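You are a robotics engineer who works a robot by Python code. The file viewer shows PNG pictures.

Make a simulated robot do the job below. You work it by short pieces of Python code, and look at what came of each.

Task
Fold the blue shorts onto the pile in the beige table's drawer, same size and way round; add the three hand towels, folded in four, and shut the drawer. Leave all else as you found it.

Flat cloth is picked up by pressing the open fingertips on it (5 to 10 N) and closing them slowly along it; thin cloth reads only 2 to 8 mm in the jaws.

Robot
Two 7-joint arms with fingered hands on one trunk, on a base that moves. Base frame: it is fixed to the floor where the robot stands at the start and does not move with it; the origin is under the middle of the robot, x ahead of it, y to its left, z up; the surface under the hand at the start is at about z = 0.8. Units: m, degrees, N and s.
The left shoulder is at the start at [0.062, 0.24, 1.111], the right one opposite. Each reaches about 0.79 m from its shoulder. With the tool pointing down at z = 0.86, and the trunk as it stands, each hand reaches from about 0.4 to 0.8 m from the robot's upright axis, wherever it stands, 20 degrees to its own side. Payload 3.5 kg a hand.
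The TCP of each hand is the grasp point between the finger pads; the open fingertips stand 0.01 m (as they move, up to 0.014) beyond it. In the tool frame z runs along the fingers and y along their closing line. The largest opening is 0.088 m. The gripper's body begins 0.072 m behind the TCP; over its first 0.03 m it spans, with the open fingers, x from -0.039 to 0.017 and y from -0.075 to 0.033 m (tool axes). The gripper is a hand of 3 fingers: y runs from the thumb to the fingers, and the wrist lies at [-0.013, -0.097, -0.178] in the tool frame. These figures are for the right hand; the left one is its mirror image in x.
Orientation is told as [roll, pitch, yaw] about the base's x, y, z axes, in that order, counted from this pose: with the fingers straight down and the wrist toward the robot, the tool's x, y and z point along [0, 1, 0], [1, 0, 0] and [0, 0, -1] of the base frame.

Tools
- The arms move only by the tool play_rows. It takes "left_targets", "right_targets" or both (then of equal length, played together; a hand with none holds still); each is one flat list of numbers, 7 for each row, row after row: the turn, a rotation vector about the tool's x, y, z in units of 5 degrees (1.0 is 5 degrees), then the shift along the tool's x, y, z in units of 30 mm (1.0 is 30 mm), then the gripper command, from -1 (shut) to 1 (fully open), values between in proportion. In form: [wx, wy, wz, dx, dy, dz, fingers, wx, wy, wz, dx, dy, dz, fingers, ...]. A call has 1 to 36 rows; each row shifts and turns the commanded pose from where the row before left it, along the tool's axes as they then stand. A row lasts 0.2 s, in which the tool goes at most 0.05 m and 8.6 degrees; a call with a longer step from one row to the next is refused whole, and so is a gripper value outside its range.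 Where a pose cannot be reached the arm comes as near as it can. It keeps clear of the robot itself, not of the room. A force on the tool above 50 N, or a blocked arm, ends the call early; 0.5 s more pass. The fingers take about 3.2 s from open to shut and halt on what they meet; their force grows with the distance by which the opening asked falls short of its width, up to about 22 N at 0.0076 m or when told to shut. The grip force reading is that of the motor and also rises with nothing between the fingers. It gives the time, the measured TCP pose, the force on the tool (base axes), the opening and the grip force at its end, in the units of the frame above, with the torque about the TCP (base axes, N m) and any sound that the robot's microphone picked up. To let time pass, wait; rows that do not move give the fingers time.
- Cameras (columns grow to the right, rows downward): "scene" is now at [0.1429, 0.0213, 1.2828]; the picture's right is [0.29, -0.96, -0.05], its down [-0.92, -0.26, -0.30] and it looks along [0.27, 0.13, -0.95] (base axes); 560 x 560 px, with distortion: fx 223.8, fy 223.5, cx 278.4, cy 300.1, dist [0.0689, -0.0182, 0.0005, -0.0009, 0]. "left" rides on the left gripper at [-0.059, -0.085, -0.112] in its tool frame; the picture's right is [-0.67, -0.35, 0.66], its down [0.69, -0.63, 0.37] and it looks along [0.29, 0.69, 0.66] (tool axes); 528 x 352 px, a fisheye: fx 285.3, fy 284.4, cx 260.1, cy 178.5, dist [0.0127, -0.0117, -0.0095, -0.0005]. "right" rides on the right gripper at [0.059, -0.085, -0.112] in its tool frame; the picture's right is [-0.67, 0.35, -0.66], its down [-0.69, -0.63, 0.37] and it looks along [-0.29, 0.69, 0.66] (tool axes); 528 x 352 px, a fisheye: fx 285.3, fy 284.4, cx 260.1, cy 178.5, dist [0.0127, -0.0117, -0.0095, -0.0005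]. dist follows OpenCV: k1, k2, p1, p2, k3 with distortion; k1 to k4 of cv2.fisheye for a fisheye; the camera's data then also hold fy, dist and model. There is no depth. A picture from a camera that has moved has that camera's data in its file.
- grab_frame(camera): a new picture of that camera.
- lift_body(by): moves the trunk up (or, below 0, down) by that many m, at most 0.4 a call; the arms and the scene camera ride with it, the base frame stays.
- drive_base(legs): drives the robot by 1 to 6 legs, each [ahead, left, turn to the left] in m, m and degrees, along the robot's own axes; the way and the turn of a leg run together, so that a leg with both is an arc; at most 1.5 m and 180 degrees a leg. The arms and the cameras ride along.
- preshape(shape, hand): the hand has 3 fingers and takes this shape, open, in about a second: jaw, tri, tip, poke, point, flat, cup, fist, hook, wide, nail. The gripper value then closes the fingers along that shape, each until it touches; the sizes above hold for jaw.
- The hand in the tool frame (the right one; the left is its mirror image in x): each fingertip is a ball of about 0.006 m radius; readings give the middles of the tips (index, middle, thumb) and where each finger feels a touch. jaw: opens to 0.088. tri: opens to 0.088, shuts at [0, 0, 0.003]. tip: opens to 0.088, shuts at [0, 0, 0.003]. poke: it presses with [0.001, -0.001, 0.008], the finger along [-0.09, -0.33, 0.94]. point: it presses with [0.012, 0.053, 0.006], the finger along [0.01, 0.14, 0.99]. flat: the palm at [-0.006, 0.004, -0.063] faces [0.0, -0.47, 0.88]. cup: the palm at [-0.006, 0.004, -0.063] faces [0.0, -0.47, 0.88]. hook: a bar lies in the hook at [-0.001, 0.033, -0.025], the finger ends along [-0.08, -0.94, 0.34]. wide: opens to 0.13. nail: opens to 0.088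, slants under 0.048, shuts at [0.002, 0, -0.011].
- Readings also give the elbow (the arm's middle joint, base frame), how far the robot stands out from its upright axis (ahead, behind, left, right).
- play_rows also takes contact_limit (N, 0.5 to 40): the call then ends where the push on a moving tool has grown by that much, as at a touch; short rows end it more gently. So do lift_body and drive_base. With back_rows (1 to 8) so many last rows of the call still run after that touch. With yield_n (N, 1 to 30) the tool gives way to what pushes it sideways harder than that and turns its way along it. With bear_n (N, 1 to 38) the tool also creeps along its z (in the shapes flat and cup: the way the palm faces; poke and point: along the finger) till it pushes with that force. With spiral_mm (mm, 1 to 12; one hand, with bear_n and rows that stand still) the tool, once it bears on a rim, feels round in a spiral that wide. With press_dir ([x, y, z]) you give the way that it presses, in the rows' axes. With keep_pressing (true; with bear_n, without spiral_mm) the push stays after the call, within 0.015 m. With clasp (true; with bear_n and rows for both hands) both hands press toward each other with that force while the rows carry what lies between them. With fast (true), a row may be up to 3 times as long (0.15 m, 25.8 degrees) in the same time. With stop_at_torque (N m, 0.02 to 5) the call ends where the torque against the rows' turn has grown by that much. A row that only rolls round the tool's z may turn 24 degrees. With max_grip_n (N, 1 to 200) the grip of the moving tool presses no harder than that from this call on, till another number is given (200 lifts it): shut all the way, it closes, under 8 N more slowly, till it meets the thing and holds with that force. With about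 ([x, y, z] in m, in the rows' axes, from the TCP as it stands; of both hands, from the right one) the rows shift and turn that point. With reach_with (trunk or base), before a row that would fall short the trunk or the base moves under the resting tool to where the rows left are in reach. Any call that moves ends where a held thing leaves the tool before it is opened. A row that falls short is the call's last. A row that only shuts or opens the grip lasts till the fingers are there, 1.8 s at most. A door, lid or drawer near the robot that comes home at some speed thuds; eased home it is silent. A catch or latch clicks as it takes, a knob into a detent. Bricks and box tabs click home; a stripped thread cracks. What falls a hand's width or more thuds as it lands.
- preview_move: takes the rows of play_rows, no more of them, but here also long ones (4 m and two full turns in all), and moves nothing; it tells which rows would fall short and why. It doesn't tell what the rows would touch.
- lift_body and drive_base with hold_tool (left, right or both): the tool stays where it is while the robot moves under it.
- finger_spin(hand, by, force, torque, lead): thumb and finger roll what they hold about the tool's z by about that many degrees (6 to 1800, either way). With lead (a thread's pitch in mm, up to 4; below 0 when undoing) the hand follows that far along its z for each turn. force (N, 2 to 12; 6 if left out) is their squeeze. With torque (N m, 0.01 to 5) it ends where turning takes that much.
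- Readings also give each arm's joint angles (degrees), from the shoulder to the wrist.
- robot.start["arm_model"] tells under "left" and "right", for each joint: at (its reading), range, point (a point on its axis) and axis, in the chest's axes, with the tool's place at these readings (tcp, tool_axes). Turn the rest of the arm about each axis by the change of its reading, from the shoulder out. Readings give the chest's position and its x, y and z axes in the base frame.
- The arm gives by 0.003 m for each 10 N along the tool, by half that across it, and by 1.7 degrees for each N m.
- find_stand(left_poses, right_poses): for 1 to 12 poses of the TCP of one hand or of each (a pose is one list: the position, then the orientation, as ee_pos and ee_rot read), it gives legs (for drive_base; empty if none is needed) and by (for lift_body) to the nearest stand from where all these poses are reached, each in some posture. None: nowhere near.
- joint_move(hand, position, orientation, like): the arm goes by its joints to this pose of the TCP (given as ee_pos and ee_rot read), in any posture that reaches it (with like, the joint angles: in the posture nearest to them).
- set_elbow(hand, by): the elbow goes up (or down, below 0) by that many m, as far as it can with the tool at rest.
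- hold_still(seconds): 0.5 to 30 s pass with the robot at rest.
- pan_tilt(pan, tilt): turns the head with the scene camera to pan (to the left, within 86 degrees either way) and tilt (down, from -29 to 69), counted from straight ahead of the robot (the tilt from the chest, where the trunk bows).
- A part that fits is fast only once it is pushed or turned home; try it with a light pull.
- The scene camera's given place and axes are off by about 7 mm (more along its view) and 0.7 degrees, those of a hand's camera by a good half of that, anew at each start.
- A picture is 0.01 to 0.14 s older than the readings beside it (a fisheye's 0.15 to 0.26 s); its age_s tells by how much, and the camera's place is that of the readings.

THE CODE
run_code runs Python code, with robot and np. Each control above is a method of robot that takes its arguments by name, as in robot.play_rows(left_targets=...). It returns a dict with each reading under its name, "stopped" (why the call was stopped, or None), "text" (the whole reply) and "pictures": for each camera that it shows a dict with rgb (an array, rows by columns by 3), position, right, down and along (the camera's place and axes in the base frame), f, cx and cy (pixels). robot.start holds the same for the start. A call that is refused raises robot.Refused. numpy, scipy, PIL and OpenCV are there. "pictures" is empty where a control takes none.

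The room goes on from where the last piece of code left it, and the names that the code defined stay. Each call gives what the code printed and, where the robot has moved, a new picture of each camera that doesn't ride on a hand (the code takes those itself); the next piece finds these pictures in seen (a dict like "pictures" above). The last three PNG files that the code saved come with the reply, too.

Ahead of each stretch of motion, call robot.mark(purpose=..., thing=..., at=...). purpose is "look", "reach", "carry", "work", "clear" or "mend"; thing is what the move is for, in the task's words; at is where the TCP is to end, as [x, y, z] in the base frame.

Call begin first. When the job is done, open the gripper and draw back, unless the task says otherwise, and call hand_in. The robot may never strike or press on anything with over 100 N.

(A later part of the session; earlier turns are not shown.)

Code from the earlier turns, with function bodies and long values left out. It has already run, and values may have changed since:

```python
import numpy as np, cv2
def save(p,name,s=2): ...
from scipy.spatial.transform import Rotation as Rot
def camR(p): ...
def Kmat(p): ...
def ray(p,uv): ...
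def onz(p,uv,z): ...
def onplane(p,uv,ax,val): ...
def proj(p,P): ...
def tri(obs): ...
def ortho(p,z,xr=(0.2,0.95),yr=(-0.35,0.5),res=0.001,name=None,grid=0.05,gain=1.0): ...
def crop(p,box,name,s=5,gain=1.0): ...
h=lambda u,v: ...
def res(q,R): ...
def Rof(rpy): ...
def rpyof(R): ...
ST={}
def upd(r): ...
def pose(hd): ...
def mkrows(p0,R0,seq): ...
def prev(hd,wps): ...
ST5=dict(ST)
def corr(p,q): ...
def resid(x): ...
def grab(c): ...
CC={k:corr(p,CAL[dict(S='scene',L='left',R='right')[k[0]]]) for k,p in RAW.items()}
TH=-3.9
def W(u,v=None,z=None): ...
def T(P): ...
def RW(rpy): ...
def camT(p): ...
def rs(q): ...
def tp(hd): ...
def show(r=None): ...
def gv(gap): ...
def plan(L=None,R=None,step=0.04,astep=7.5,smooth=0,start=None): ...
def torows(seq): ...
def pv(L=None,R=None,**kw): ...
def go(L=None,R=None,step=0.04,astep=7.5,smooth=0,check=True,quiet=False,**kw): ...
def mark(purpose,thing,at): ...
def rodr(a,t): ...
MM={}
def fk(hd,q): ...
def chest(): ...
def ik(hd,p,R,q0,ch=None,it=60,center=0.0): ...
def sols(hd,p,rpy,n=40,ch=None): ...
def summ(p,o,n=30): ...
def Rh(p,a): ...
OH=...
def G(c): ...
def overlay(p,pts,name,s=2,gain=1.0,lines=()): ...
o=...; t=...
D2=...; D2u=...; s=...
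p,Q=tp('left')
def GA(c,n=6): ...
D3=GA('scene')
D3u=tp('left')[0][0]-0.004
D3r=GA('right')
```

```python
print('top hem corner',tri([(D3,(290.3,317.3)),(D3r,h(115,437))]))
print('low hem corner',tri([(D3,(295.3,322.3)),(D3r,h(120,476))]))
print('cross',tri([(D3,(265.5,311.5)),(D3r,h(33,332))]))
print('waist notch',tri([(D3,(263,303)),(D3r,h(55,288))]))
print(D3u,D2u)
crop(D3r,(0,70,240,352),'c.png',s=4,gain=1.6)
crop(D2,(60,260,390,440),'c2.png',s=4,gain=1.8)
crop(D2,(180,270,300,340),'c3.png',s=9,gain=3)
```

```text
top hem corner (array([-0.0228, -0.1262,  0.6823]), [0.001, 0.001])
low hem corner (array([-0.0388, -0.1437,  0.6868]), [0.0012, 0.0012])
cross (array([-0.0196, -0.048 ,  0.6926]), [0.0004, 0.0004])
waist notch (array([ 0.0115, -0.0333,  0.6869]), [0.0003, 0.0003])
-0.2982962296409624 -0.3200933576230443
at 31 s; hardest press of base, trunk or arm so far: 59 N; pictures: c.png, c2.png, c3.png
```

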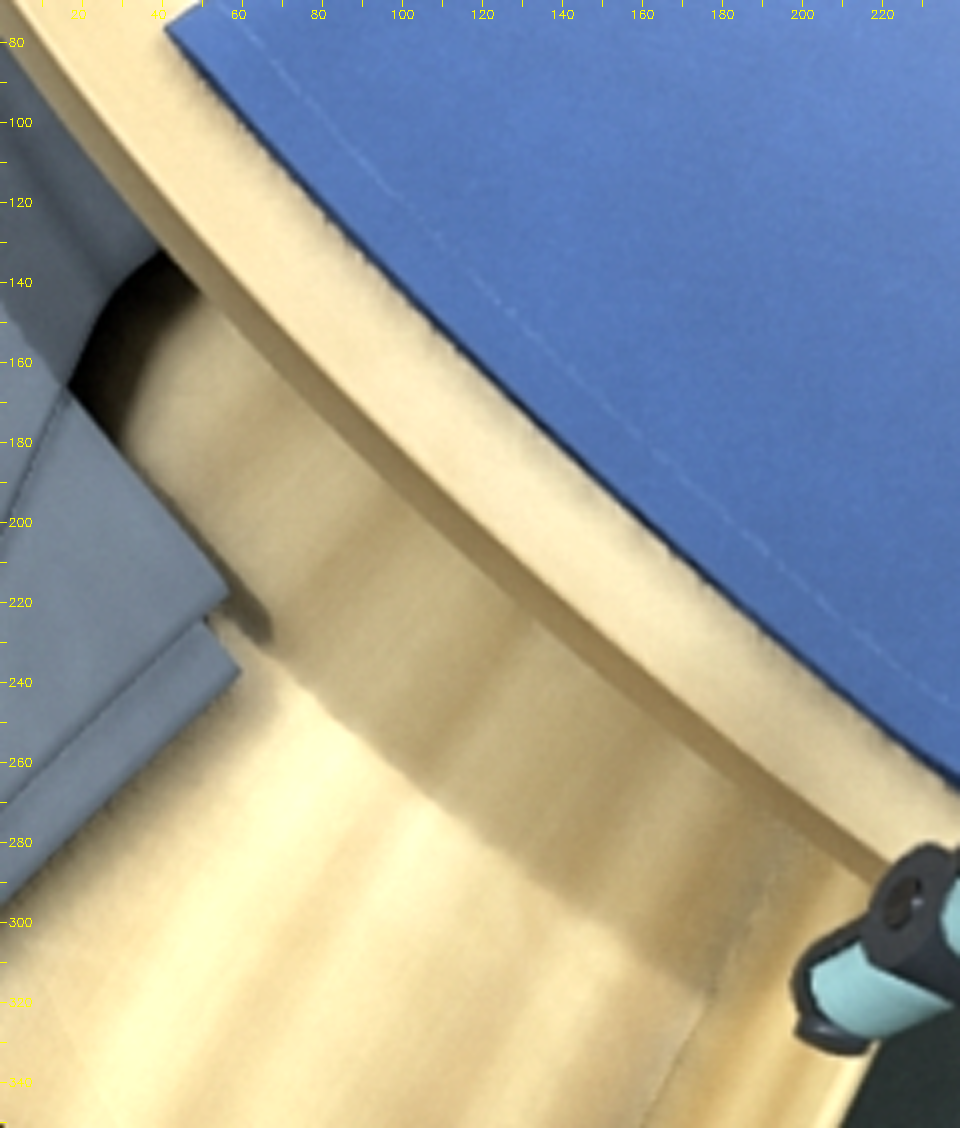

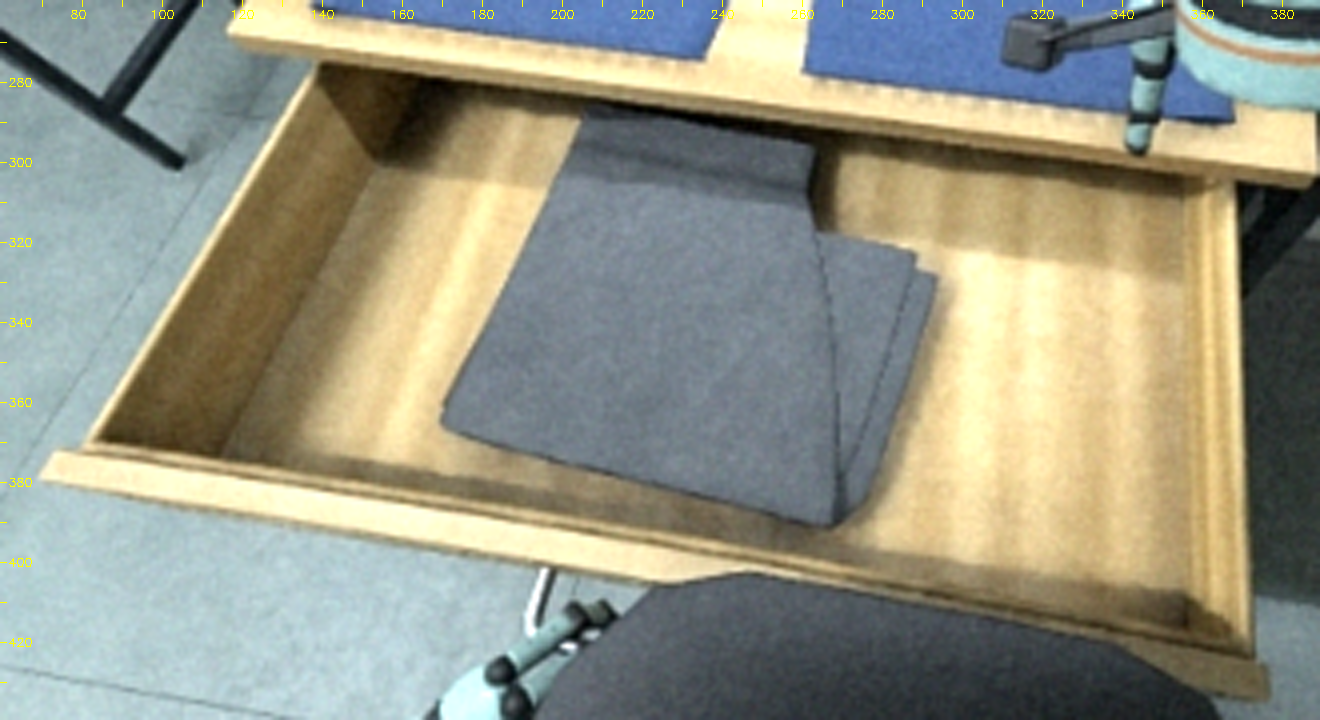

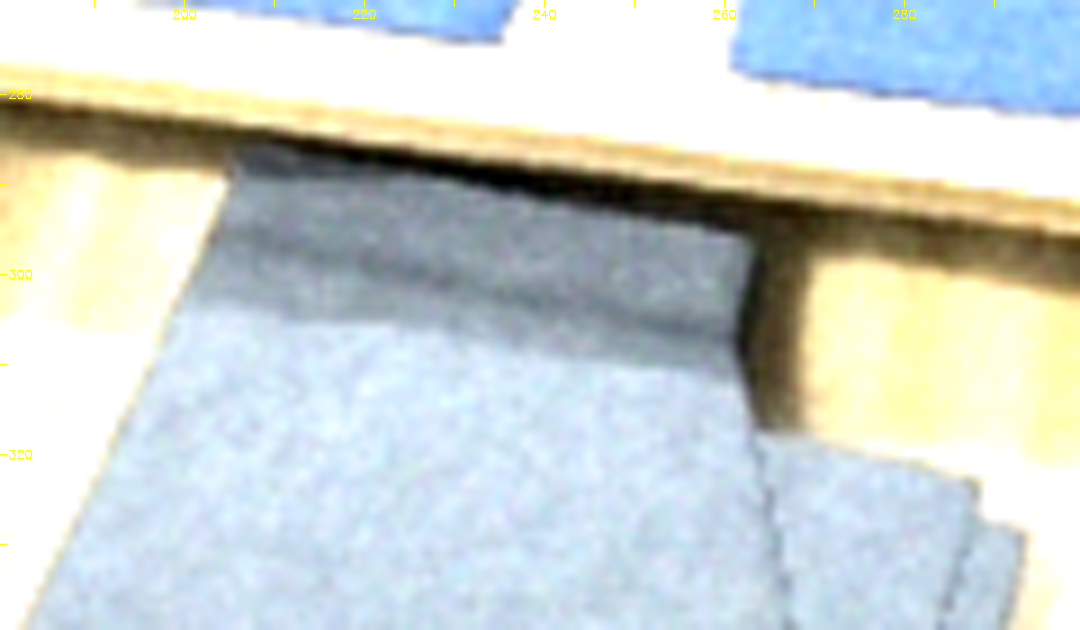

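```python
PILE=onz(D2,[(170,364),(268,391),(263,296),(205.5,287),(288.5,322.5),(293.5,328)],0.69)-[D2u,0,0]
print('pile, drawer shut',PILE)
print('floor',onplane(D2,[(114,373),(154,300)],1,0.305),'rim',onz(D2,[(82,370),(139,276),(371,421)],0.765),'front top',onz(D2,[(74,372),(70,379),(376,434)],0.776))
p,Q=tp('left')
mark('work',"the beige table's drawer, shut for the folding",[0.002,0.006,0.711])
r=go(L=[([-0.27,0.006,0.7105],[-12,-58,-27],-1,2),([-0.18,0.006,0.711],OH,-1),([-0.05,0.006,0.711],OH,-1),([-0.025,0.006,0.711],OH,-1,2)],step=0.025)
l=G('left'); overlay(l,[],'l.png',gain=1.5)
```

```text
pile, drawer shut [[ 0.1069  0.1728  0.69  ]
 [ 0.0821 -0.1008  0.69  ]
 [ 0.3552 -0.0302  0.69  ]
 [ 0.3597  0.1625  0.69  ]
 [ 0.2768 -0.124   0.69  ]
 [ 0.2618 -0.1411  0.69  ]]
floor [[-0.2566  0.305   0.6918]
 [-0.0323  0.305   0.69  ]] rim [[-0.2681  0.3245  0.765 ]
 [ 0.0027  0.3266  0.765 ]
 [-0.2661 -0.3264  0.765 ]] front top [[-0.2757  0.3292  0.776 ]
 [-0.2906  0.3282  0.776 ]
 [-0.2876 -0.3313  0.776 ]]
t 33.8 stopped: None
left [-0.0249  0.0075  0.7099] [-12.4 -58.2 -21.6] F [ -7.3   0.4 -11.3] gap 0.0015 gf 22.0 elb [-0.457  0.161  0.823] [-3.8, 17.3, -10.0, 91.3, -42.1, 35.7, 43.1]
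right [-0.0141 -0.2368  0.9141] [-0.1  0.2 -0.1] F [-2.8 -1.9  0.5] gap 0.0877 gf 0.0 elb [-0.142 -0.452  1.298] [132.0, 43.9, -123.5, 126.3, -140.0, 63.9, -74.6]
base [-0.4756 -0.1655] -0.1 chest [-0.4483 -0.163   1.116 ] [-0.195, 0.26] [0.53, 0.23, 0.39, 0.36]
  > left_touch: [-, -, [-0.0007, -0.0084, -0.0065]]
  > left joints allow a turn about the tool's z of: [190.0, -70.0]
  > hardest press of base, trunk or arm so far: 59 N
  > stops so far: 1
at 34 s; hardest press of base, trunk or arm so far: 59 N; pictures: scene, l.png
```

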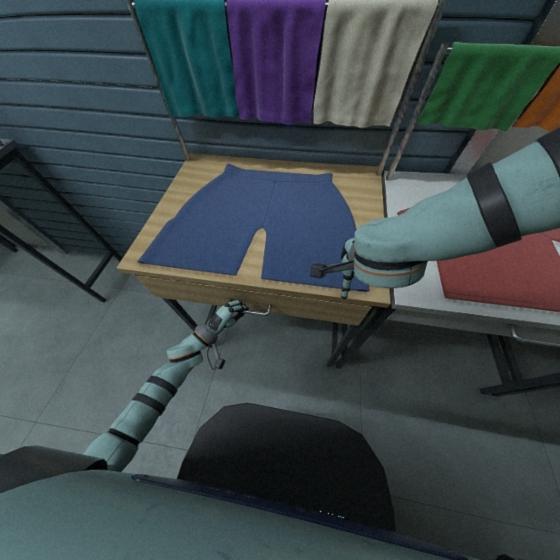

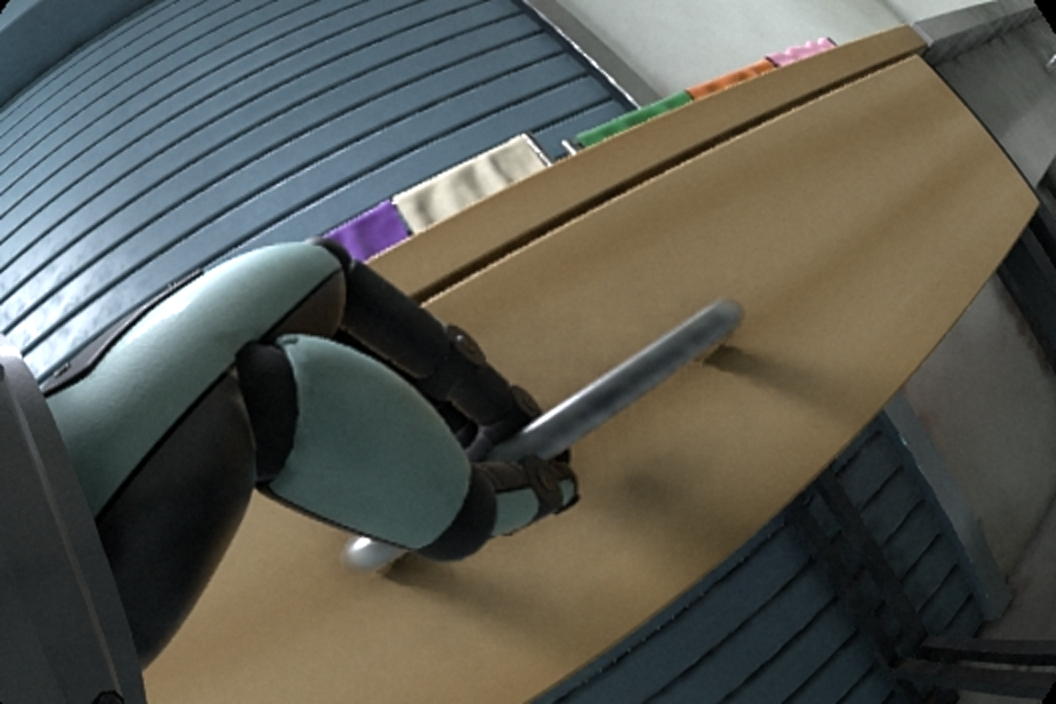

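```python
r=go(L=[([0.004,0.0075,0.709],OH,-1,4)],contact_limit=10)
l=G('left'); overlay(l,[],'l.png',gain=1.5)
```

```text
t 35.3 stopped: None
left [0.0038 0.0076 0.7093] [-11.9 -57.9 -21.9] F [-7.4  1.6 -7.5] gap 0.0011 gf 21.4 elb [-0.43   0.161  0.821] [1.1, 17.5, -10.1, 87.3, -41.7, 34.5, 44.2]
right [-0.0143 -0.2367  0.9141] [-0.1  0.2 -0.1] F [-2.8 -1.9  0.5] gap 0.0877 gf 0.0 elb [-0.142 -0.452  1.298] [131.9, 43.9, -123.5, 126.3, -140.0, 63.9, -74.6]
base [-0.4756 -0.1655] -0.1 chest [-0.4485 -0.1628  1.1161] [-0.195, 0.26] [0.53, 0.23, 0.39, 0.36]
  > left_touch: [-, -, [-0.001, -0.0079, -0.0049]]
  > left joints allow a turn about the tool's z of: [200.0, -70.0]
  > hardest press of base, trunk or arm so far: 59 N
  > stops so far: 1
at 35 s; hardest press of base, trunk or arm so far: 59 N; pictures: scene, l.png
```

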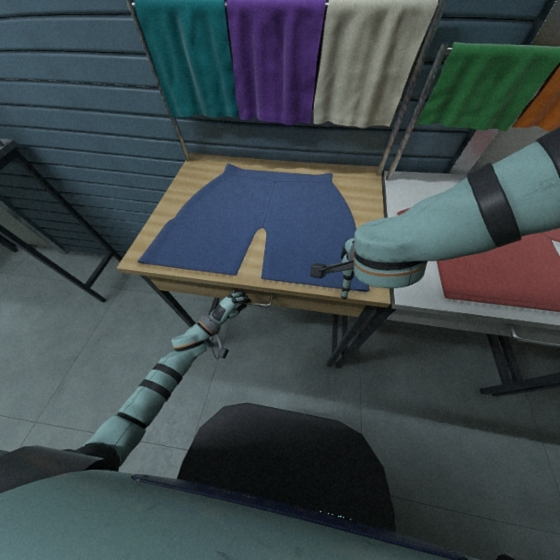

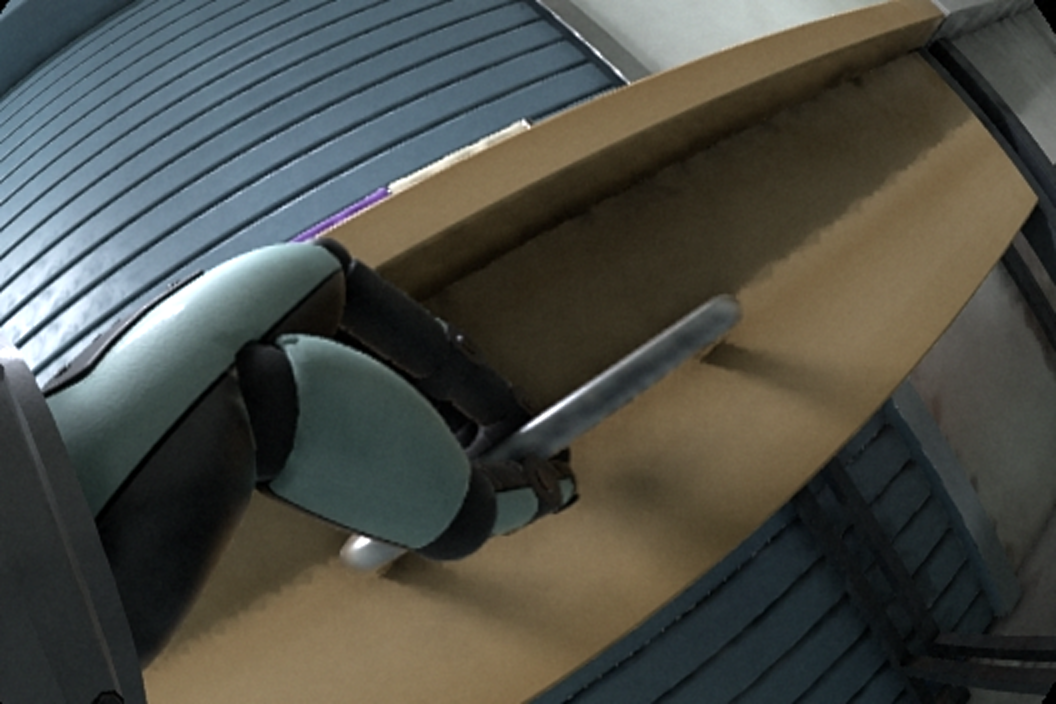

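```python
import time
def baseT():
    b=ST['robot x, y, heading']; return np.r_[T([b[0],b[1],0])[:2],b[2]-TH]
def relpose(p,rpy):
    b=ST['robot x, y, heading']; Rb=Rot.from_euler('z',b[2],degrees=True).as_matrix()
    return list(map(float,Rb@np.array(p)+[b[0],b[1],0]))+list(map(float,rpyof(Rb@Rof(rpy))))
t=time.time()
ys=(0.5,0.4,0.3,0.2,0.1,0.0,-0.1,-0.2,-0.3)
for yaw in (0,-45,-90):
    print('yaw',yaw,ys)
    for x in (0.78,0.74,0.70,0.65,0.55,0.4,0.33,0.28):
        row=''
        for y in ys:
            r=robot.find_stand(left_poses=[relpose([x,y,0.812],[0,0,yaw])])
            row+='%6s'%('x' if r['legs'] is None or r['legs'] else ('%.2f'%r['by']))
        print(x,row)
    if time.time()-t>100: break
print(time.time()-t)
```

```text
yaw 0 (0.5, 0.4, 0.3, 0.2, 0.1, 0.0, -0.1, -0.2, -0.3)
0.78      x     x     x     x     x     x     x     x     x
0.74      x     x     x     x     x     x     x     x     x
0.7      x     x     x     x     x     x     x     x     x
0.65      x     x -0.10 -0.10 -0.10     x     x     x     x
0.55  -0.10  0.00  0.00  0.00  0.00  0.00     x     x     x
0.4   0.00  0.00  0.00  0.00  0.00  0.00  0.00     x     x
0.33   0.00  0.00  0.00  0.10  0.00  0.00  0.00     x     x
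0.28   0.00  0.00  0.10  0.10  0.10  0.00  0.10     x     x
yaw -45 (0.5, 0.4, 0.3, 0.2, 0.1, 0.0, -0.1, -0.2, -0.3)
0.78      x     x     x     x     x     x     x     x     x
0.74      x     x     x     x     x     x     x     x     x
0.7      x     x     x     x     x     x     x     x     x
0.65      x     x     x     x     x     x     x     x     x
0.55      x -0.10  0.00  0.00  0.00  0.00     x     x     x
0.4   0.00  0.00  0.00  0.00  0.00  0.00  0.10  0.00     x
0.33   0.00  0.00  0.00  0.00  0.00  0.00  0.00  0.00     x
0.28   0.00  0.00  0.00  0.10  0.10  0.00  0.00  0.10     x
yaw -90 (0.5, 0.4, 0.3, 0.2, 0.1, 0.0, -0.1, -0.2, -0.3)
0.78      x     x     x     x     x     x     x     x     x
0.74      x     x     x     x     x     x     x     x     x
0.7      x     x     x     x     x     x     x     x     x
0.65      x     x     x     x     x     x     x     x     x
0.55      x     x     x -0.10 -0.10     x     x     x     x
0.4  -0.10  0.00  0.00  0.00  0.00  0.00  0.00     x     x
0.33   0.00  0.00  0.00  0.00  0.00  0.00  0.10     x     x
0.28   0.00  0.00  0.00  0.00  0.00  0.00  0.00  0.00     x
35.92001724243164
at 35 s; hardest press of base, trunk or arm so far: 59 N; pictures: scene
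```

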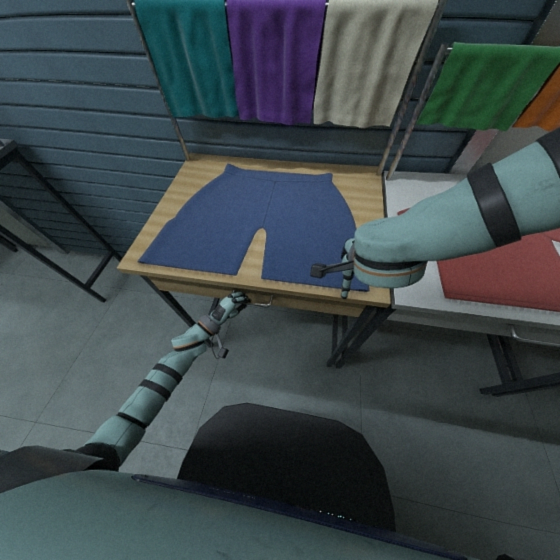

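```python
CH0=(np.array([0.028,0.0025,1.1165]),Rot.from_euler('y',-10.37,degrees=True).as_matrix().T)
print(CH0[1], chest()[1])
qs=[61,27,-27,60,49,-76,48]
for yaw,pit in ((0,0),(-20,0),(-45,0),(-90,0),(0,-15)):
    out=[]
    for y in (0.45,0.35,0.24,0.15,0.05,-0.05,-0.15):
        q=qs; x=0.55; last=None
        while x<0.9:
            q2,e,P=ik('left',[x,y,0.812],Rof([0,pit,yaw]),q,CH0)
            if e>1e-3 or q2[3]<18: break
            q=q2; last=round(x,2); x+=0.01
        out.append(last)
    print(yaw,pit,out)
```

```text
[[ 0.9837  0.      0.18  ]
 [-0.      1.      0.    ]
 [-0.18   -0.      0.9837]] [[ 0.9835  0.0004  0.181 ]
 [-0.0007  1.      0.0014]
 [-0.181  -0.0015  0.9835]]
0 0 [0.71, 0.74, 0.75, 0.75, 0.73, 0.68, 0.61]
-20 0 [0.68, 0.72, 0.74, 0.74, 0.72, 0.69, 0.63]
-45 0 [0.64, 0.68, 0.71, 0.71, 0.7, 0.68, 0.62]
-90 0 [0.55, 0.6, 0.63, 0.64, 0.64, 0.61, 0.56]
0 -15 [0.74, 0.77, 0.79, 0.78, 0.76, 0.72, 0.65]
at 35 s; hardest press of base, trunk or arm so far: 59 N; pictures: none, as the robot has not moved
```

```python
def Rz(a): return Rot.from_euler('z',a,degrees=True).as_matrix()
def tocur(p,o,stand):
    b=baseT(); Q=Rof(o) if np.ndim(o)==1 else o
    M=Rz(b[2]-stand[2]); return M@(np.array(p,float)-[stand[0],stand[1],0])+[b[0],b[1],0],M@Q
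def pvs(steps):
    """steps: list of (stand, Lpose|None, Rpose|None); one long row each"""
    seq={}
    for i,hd in((1,'left'),(2,'right')):
        cur=tp(hd); s=[cur+(1,)]
        for st in steps:
            if st[i] is not None: cur=tocur(st[i][0],st[i][1],st[0])
            s.append(tuple(cur)+(1,))
        seq[hd]=s
    r=robot.preview_move(**torows(seq))
    return ' | '.join(l for l in r['text'].split('\n') if 'fingertips at' not in l)
cur=baseT()
pre=[(cur,([-0.05,0.04,0.74],OH),None),(cur,([-0.07,0.12,0.81],[0,-10,-15]),None),(cur,([-0.03,0.12,0.9],[0,0,-15]),None)]
s1=[-0.225,0.15,0]; s2=[-0.225,-0.13,0]
for yN in (60,90):
  A=pre+[(s1,([0.44,0.18,0.88],[0,0,-20]),([0.08,0.2,0.9],[0,0,yN])),(s1,([0.455,0.165,0.812],[0,0,-20]),([0.055,0.275,0.812],[0,0,yN])),
   (s1,([0.455,0.14,0.90],[0,0,-20]),([0.06,0.14,1.03],[0,-15,yN])),(s2,([0.455,-0.165,0.82],[0,0,-10]),([0.055,-0.29,0.82],[0,-40,yN]))]
  print('A',yN,pvs(A))
s1=[-0.225,0.13,0]; s2=[-0.225,-0.15,0]
for yN in (-60,-90):
  B=pre+[(s1,([0.08,0.28,0.9],[0,0,yN]),([0.44,0.1,0.88],[0,0,30])),(s1,([0.055,0.275,0.812],[0,0,yN]),([0.455,0.165,0.812],[0,0,30])),
   (s1,([0.06,0.14,1.03],[0,0,yN]),([0.455,0.14,0.90],[0,0,30])),(s2,([0.055,-0.29,0.82],[0,0,yN]),([0.455,-0.165,0.82],[0,-15,30]))]
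  print('B',yN,pvs(B))
```

```text
A 60 right hand would fall short: row 5, 6, 7 (row 5: joint 5 at its end (1 is at the shoulder); short by 0.021 m and 0.0 degrees; another posture of the arm reaches the last pose; with reach_with the robot looks for a place from which the rows are in reach)
A 90 right hand would fall short: row 6, 7 (row 6: joint 4 at its end (1 is at the shoulder); short by 0.032 m and 2.0 degrees; another posture of the arm reaches the last pose; with reach_with the robot looks for a place from which the rows are in reach)
B -60 left hand would fall short: row 4, 5, 6, 7 (row 4: joint 4 at its end (1 is at the shoulder); short by 0.091 m and 21.0 degrees; another posture of the arm reaches the last pose; with reach_with the robot looks for a place from which the rows are in reach)
B -90 left hand would fall short: row 6 (row 6: joint 4, 6 at its end (1 is at the shoulder); short by 0.193 m and 0.0 degrees; another posture of the arm reaches the last pose; with reach_with the robot looks for a place from which the rows are in reach)
at 35 s; hardest press of base, trunk or arm so far: 59 N; pictures: scene
```

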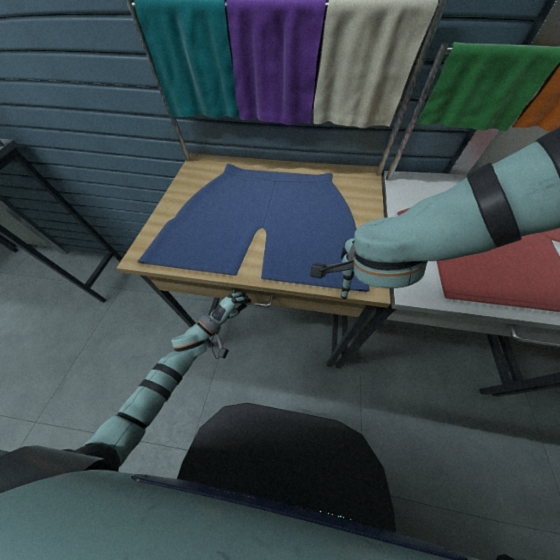

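```python
def lst(hd,p,o,n=24,ch=CH0):
    S=sols(hd,p,o,n,ch); rg=MM[hd]['rg']; print(hd,p,o); last=None
    for q,e in S:
        if last is not None and np.abs(q-last).max()<18: continue
        last=q; print('   ',np.round(q),np.round(e,2),'m%.0f'%np.min(np.minimum(q-rg[:,0],rg[:,1]-q)))
lst('right',[0.28,0.125,0.812],[0,0,75]); lst('right',[0.31,0.02,1.03],[0,-20,75]); lst('right',[0.28,-0.16,0.82],[0,-40,75])
lst('left',[0.68,0.015,0.812],[0,0,-20])
```

```text
right [0.28, 0.125, 0.812] [0, 0, 75]
    [  15.  -15.  -45.  118.   49. -120.   18.] [ 0.1  -0.14  0.83] m8
    [ 73.  20. -81. 120.  60. -77.  64.] [ 0.36 -0.25  0.99] m24
    [ 109.   16. -108.  119.   44.  -47.   97.] [ 0.38 -0.17  1.16] m25
    [ 137.    1. -127.  118.    9.  -35.  152.] [ 0.31 -0.07  1.26] m20
    [  80.   21.  -86.  120. -161.   71. -150.] [ 0.37 -0.24  1.02] m3
    [ 143.   -4. -130.  118.  161.   35.  -30.] [ 0.29 -0.04  1.27] m3
right [0.31, 0.02, 1.03] [0, -20, 75]
right [0.28, -0.16, 0.82] [0, -40, 75]
    [  -2.  -16.   34.  130.  150. -160.   -2.] [ 0.03 -0.17  0.82] m4
    [-15.  18.  10. 129. 124. -94. -43.] [-0.04 -0.34  0.84] m15
    [ -8.  70. -24. 130. 150. -34. -93.] [ 0.04 -0.52  1.  ] m14
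    [  37.   89.  -82.  131. -140.  -31. -161.] [ 0.15 -0.53  1.09] m11
    [  -7.   -7.   26.  130. -148.  137.   57.] [ 0.   -0.21  0.82] m14
    [ 17.  87. -58. 131.   6.  28.  22.] [ 0.12 -0.54  1.07] m13
    [  63.   88. -113.  131.   37.   39.  -15.] [ 0.19 -0.52  1.12] m13
    [  79.   84. -133.  131.   44.   47.  -25.] [ 0.22 -0.5   1.13] m13
left [0.68, 0.015, 0.812] [0, 0, -20]
    [ 66. -10.  13.  51.  16. -77.  16.] [0.32 0.14 0.96] m13
    [ 86.  23. -79.  52.  76. -52.  52.] [0.38 0.24 1.06] m46
    [111. -19. 142.  51. -70. -39. -37.] [0.33 0.06 1.11] m4
    [ 111.   12. -144.   51.  138.  -17.   34.] [0.38 0.17 1.15] m3
    [ 71. -19.  36.  51. 137.  74. 143.] [0.31 0.1  0.97] m4
    [  80.   21.  -64.   52. -144.   60. -163.] [0.37 0.24 1.03] m9
    [  93.   23.  -94.   52. -118.   44. -149.] [0.39 0.24 1.09] m23
    [ 107.   17. -130.   52.  -77.   24. -144.] [0.39 0.19 1.14] m17
    [ 111.   13. -143.   52.  -54.   17. -153.] [0.38 0.17 1.15] m4
at 35 s; hardest press of base, trunk or arm so far: 59 N; pictures: none, as the robot has not moved
```

```python
def camB(p,b):
    o=dict(p); M=Rz(b[2]); o['position']=(p['position']-[b[0],b[1],0])@M
    for k in('right','down','along'): o[k]=np.array(p[k])@M
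    return o
b5=ST5['robot x, y, heading']
a=ortho(camB(CC['L5'],b5),0.1,xr=(-0.1,0.6),yr=(-0.5,0.5),name='o.png',gain=1.6)
a=ortho(camB(CC['R5'],b5),0.1,xr=(-0.1,0.6),yr=(-0.5,0.5),name='o2.png',gain=1.6)
a=ortho(camB(CC['S5'],b5),0.8,xr=(-0.1,0.6),yr=(-0.5,0.5),name='o3.png',gain=1.6)
```

```text
at 35 s; hardest press of base, trunk or arm so far: 59 N; pictures: o.png, o2.png, o3.png
```

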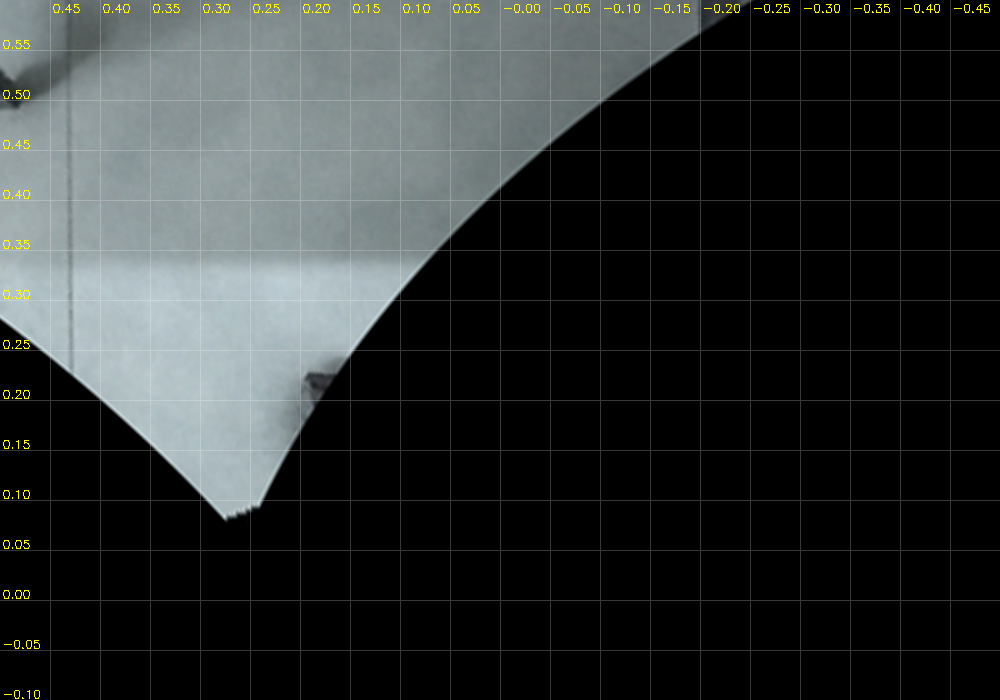

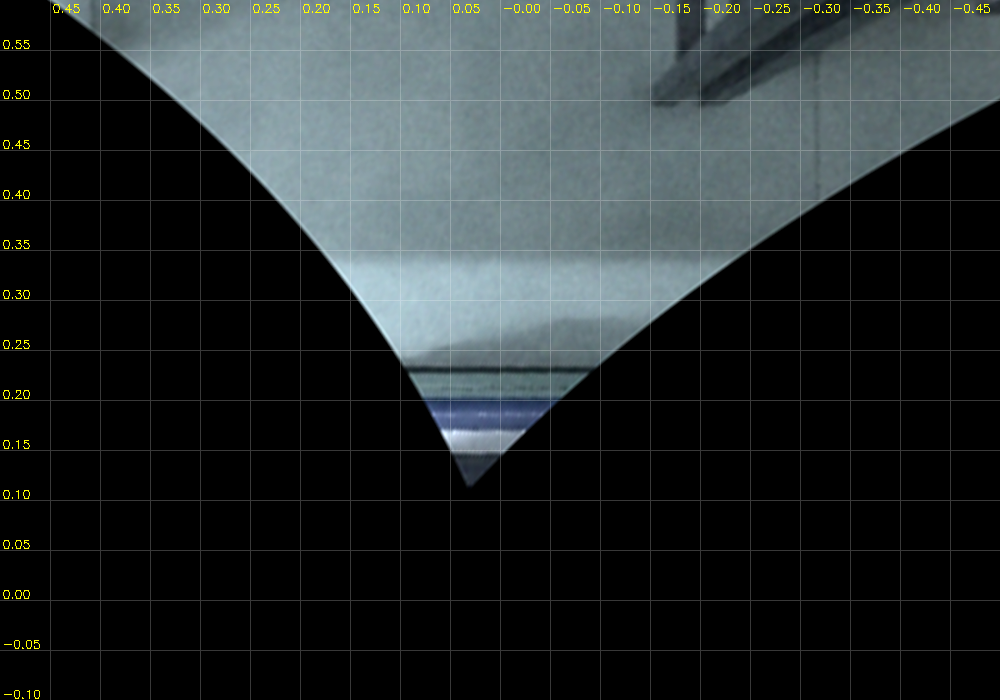

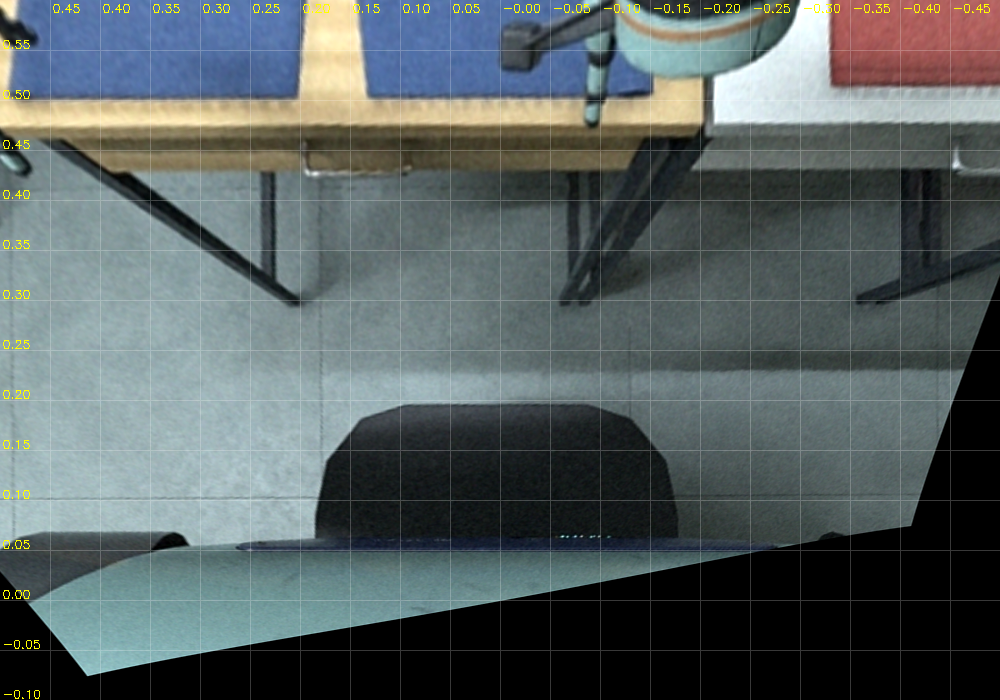

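```python
s1=[-0.28,0.27,-30]; s2=[-0.28,0.0,-30]
def rel(p,o,st):
    M=Rz(-st[2]); return M@(np.array(p,float)-[st[0],st[1],0]),list(np.round(rpyof(M@Rof(o)),0))
for yN in (0,20,40):
  A=pre+[(s1,([0.44,0.18,0.88],[0,0,-10]),([0.10,0.2,0.88],[0,0,yN])),(s1,([0.45,0.172,0.812],[0,0,-10]),([0.065,0.29,0.812],[0,0,yN])),
   (s1,([0.45,0.135,0.90],[0,0,-10]),([0.075,0.2,0.97],[0,0,yN])),(s2,([0.45,-0.15,0.87],[0,0,-10]),([0.075,-0.2,0.94],[0,0,yN])),(s2,([0.45,-0.18,0.82],[0,0,-10]),([0.065,-0.3,0.82],[0,0,yN]))]
  print('A',yN,pvs(A))
for yN in (0,30):
    lst('right',*rel([0.065,0.29,0.812],[0,0,yN],s1)); lst('right',*rel([0.075,0.2,0.97],[0,0,yN],s1)); lst('right',*rel([0.065,-0.3,0.82],[0,0,yN],s2))
```

```text
A 0 every row is in reach
A 20 every row is in reach
A 40 every row is in reach
right [0.2888 0.1898 0.812 ] [np.float64(0.0), np.float64(0.0), np.float64(30.0)]
    [  24.  -20.  -61.  103.   18. -118.   72.] [ 0.13 -0.1   0.85] m3
    [  62.   -5.  -76.  104.   56. -122.  115.] [ 0.29 -0.14  0.92] m18
    [ 109.   -3. -100.  104. -160.   88.  -91.] [ 0.35 -0.08  1.13] m4
right [0.3424 0.1169 0.97  ] [np.float64(0.0), np.float64(0.0), np.float64(30.0)]
    [137.  24. -99. 121.  87. -66. 127.] [ 0.33 -0.17  1.31] m23
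    [  79.    8.  -54.  120.  158.  147. -169.] [ 0.36 -0.18  1.01] m3
    [ 112.   24.  -79.  121. -148.   97. -113.] [ 0.38 -0.2   1.2 ] m16
right [ 0.4488 -0.0873  0.82  ] [np.float64(0.0), np.float64(0.0), np.float64(30.0)]
    [  21.  -13.   -4.  123.   42. -122.   21.] [ 0.14 -0.16  0.83] m10
    [  33.   30.  -31.  123.   60. -105.   57.] [ 0.22 -0.36  0.87] m21
    [ 55.  52. -59. 124.  59. -83.  76.] [ 0.29 -0.42  0.99] m20
    [ 126.   37. -143.  124.   19.  -41.  149.] [ 0.36 -0.27  1.26] m4
right [0.2888 0.1898 0.812 ] [np.float64(0.0), np.float64(0.0), np.float64(60.0)]
    [  20.  -20.  -52.  105.   31. -109.   33.] [ 0.12 -0.11  0.84] m3
    [ 87.   7. -89. 107.  58. -78.  91.] [ 0.37 -0.16  1.04] m30
    [ 159.  -20. -128.  105.    7.  -28. -169.] [0.2  0.02 1.26] m3
    [ 20. -20. -52. 105. 141. 109. 142.] [ 0.12 -0.11  0.84] m3
    [  98.    7.  -96.  107. -160.   69. -119.] [ 0.37 -0.14  1.09] m4
right [0.3424 0.1169 0.97  ] [np.float64(0.0), np.float64(0.0), np.float64(60.0)]
    [  53.  -13.  -33.  119.   92. -161.   81.] [ 0.26 -0.12  0.9 ] m3
    [102.  30. -73. 121.  86. -79.  82.] [ 0.39 -0.25  1.15] m23
    [ 143.   28. -111.  121.   72.  -30.   94.] [ 0.31 -0.19  1.34] m23
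    [ 165.   14. -131.  120.  -19.  -10. -169.] [ 0.21 -0.11  1.39] m3
    [ 125.   32.  -95.  121. -126.   51. -121.] [ 0.36 -0.23  1.27] m23
    [ 160.   18. -126.  121. -160.   10.  -42.] [ 0.24 -0.13  1.38] m4
    [ 165.   14. -130.  120.  161.   10.    1.] [ 0.22 -0.11  1.39] m3
right [ 0.4488 -0.0873  0.82  ] [np.float64(0.0), np.float64(0.0), np.float64(60.0)]
    [  28.  -15.    7.  116.   71. -141.    5.] [ 0.17 -0.15  0.84] m8
    [ 43.  45. -39. 117.  80. -81.  24.] [ 0.25 -0.41  0.94] m27
    [ 63.  59. -66. 118.  77. -56.  30.] [ 0.29 -0.44  1.04] m26
    [  97.   60. -109.  118.   61.  -27.   48.] [ 0.34 -0.4   1.16] m26
    [ 115.   52. -131.  117.   20.  -14.   92.] [ 0.35 -0.35  1.22] m16
    [ 118.   49. -135.  117.    4.  -14.  112.] [ 0.35 -0.33  1.23] m12
    [ 121.   46. -140.  117.  -15.  -14.  133.] [ 0.36 -0.32  1.24] m7
    [ 27.  -1.  -2. 116. 161. 131.  97.] [ 0.18 -0.22  0.83] m3
    [ 29. -20.  12. 116. 134. 144.  68.] [ 0.17 -0.13  0.85] m3
    [  50.   51.  -49.  117. -140.   71.  167.] [ 0.27 -0.43  0.98] m5
    [  76.   62.  -82.  118. -130.   45. -169.] [ 0.31 -0.43  1.08] m3
at 35 s; hardest press of base, trunk or arm so far: 59 N; pictures: scene
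```

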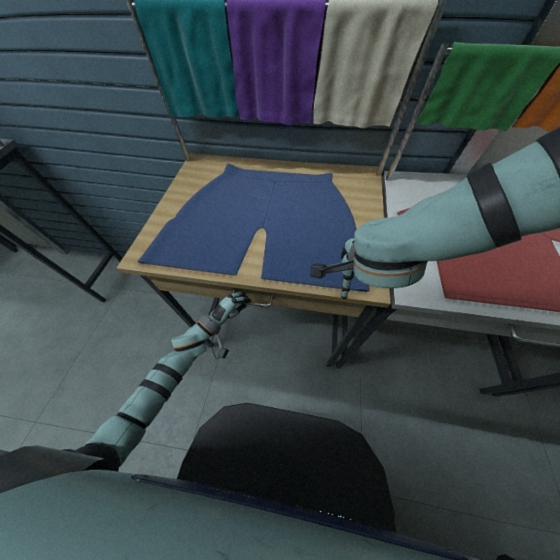

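```python
def leg(to,frm=None):
    b=baseT() if frm is None else frm; th=np.radians(to[2]-b[2]); d=Rz(-b[2]-np.degrees(th)/2)@np.array([to[0]-b[0],to[1]-b[1],0])
    k=1 if abs(th)<1e-6 else (th/2)/np.sin(th/2)
    return [round(float(d[0]*k),4),round(float(d[1]*k),4),round(float(np.degrees(th)),2)]
def drive(*tos,quiet=False,**kw):
    b=baseT(); L=[]
    for to in tos: L.append(leg(to,b)); b=to
    t0=ST['time_s']; r=upd(robot.drive_base(legs=L,**kw))
    if not quiet: print(L,'dt %.1f'%(r['time_s']-t0)); show(r)
    return r
mark('clear',"the beige table's drawer handle",[0.0,0.12,0.92])
wp=[(None,None,gv(0.04),1),(None,None,None,2),([-0.05,0.04,0.74],OH,None),([-0.075,0.13,0.81],[0,-10,-12],gv(0.055)),([-0.04,0.12,0.88],[0,0,0],None),([0.03,0.10,0.91],[0,0,15],None)]
r=go(L=wp)
mark('reach','the blue shorts',[0.3,0.25,0.91])
r=drive(s1)
```

```text
t 41.4 stopped: None
left [0.0307 0.0974 0.9163] [ 0.3 -0.3 14.4] F [ 0.1 -0.9 -1.6] gap 0.054 gf 0.1 elb [-0.228  0.321  1.069] [56.4, 71.4, -42.6, 124.3, 80.2, -105.3, 108.7]
right [-0.0155 -0.237   0.9149] [-0.1  0.1  0. ] F [-2.   1.4 -1.7] gap 0.0877 gf 0.1 elb [-0.142 -0.452  1.298] [132.1, 43.9, -123.4, 126.6, -140.1, 64.1, -74.5]
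base [-0.4756 -0.1655] -0.1 chest [-0.4488 -0.1632  1.1159] [-0.195, 0.26] [0.56, 0.23, 0.56, 0.36]
  > left joints allow a turn about the tool's z of: [150.0, -40.0]
  > hardest press of base, trunk or arm so far: 59 N
  > stops so far: 1
[[0.0767, 0.4768, -29.9]] dt 3.0
t 44.4 stopped: None
left [0.2923 0.2467 0.9162] [  0.3  -0.1 -16. ] F [-0.9  0.6 -2.1] gap 0.054 gf 0.0 elb [0.183 0.573 1.069] [56.5, 71.2, -42.7, 124.2, 80.3, -105.4, 108.7]
right [ 0.0827 -0.0188  0.9142] [  0.    0.2 -30.5] F [-2.8  0.4  0. ] gap 0.0877 gf 0.1 elb [-0.135 -0.138  1.298] [132.0, 44.1, -123.5, 126.6, -140.2, 64.0, -74.5]
base [-0.2735  0.2803] -30.4 chest [-0.2532  0.265   1.1159] [-0.195, 0.26] [0.56, 0.24, 0.55, 0.36]
  > hardest press of base, trunk or arm so far: 59 N
  > stops so far: 1
at 44 s; hardest press of base, trunk or arm so far: 59 N; pictures: scene
```

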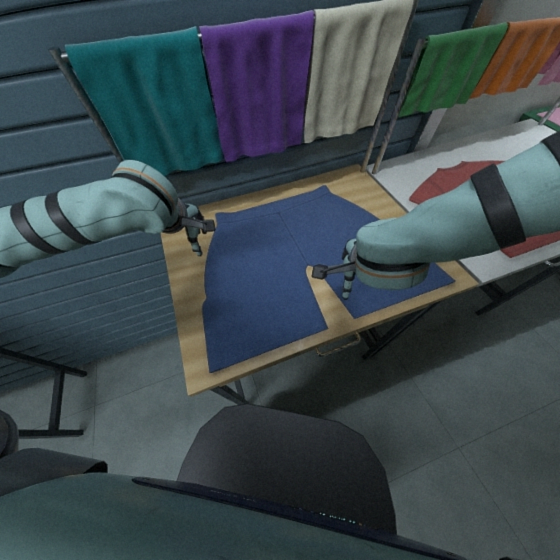

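```python
A1=GA('scene',3); A1l=GA('left',2)
mark('look','the moped behind, for room to open the drawer',tp('right')[0])
upd(robot.pan_tilt(pan=-86,tilt=38)); M1=GA('scene',4); overlay(M1,[],'m.png',gain=2.2)
upd(robot.pan_tilt(pan=15,tilt=48))
ortho(A1,0.806,xr=(-0.05,0.6),yr=(-0.42,0.42),name='o.png',gain=1.5,res=0.0008);
overlay(A1l,[],'l.png',gain=1.2)
```

```text
at 49 s; hardest press of base, trunk or arm so far: 59 N; pictures: scene, m.png, o.png, l.png
```

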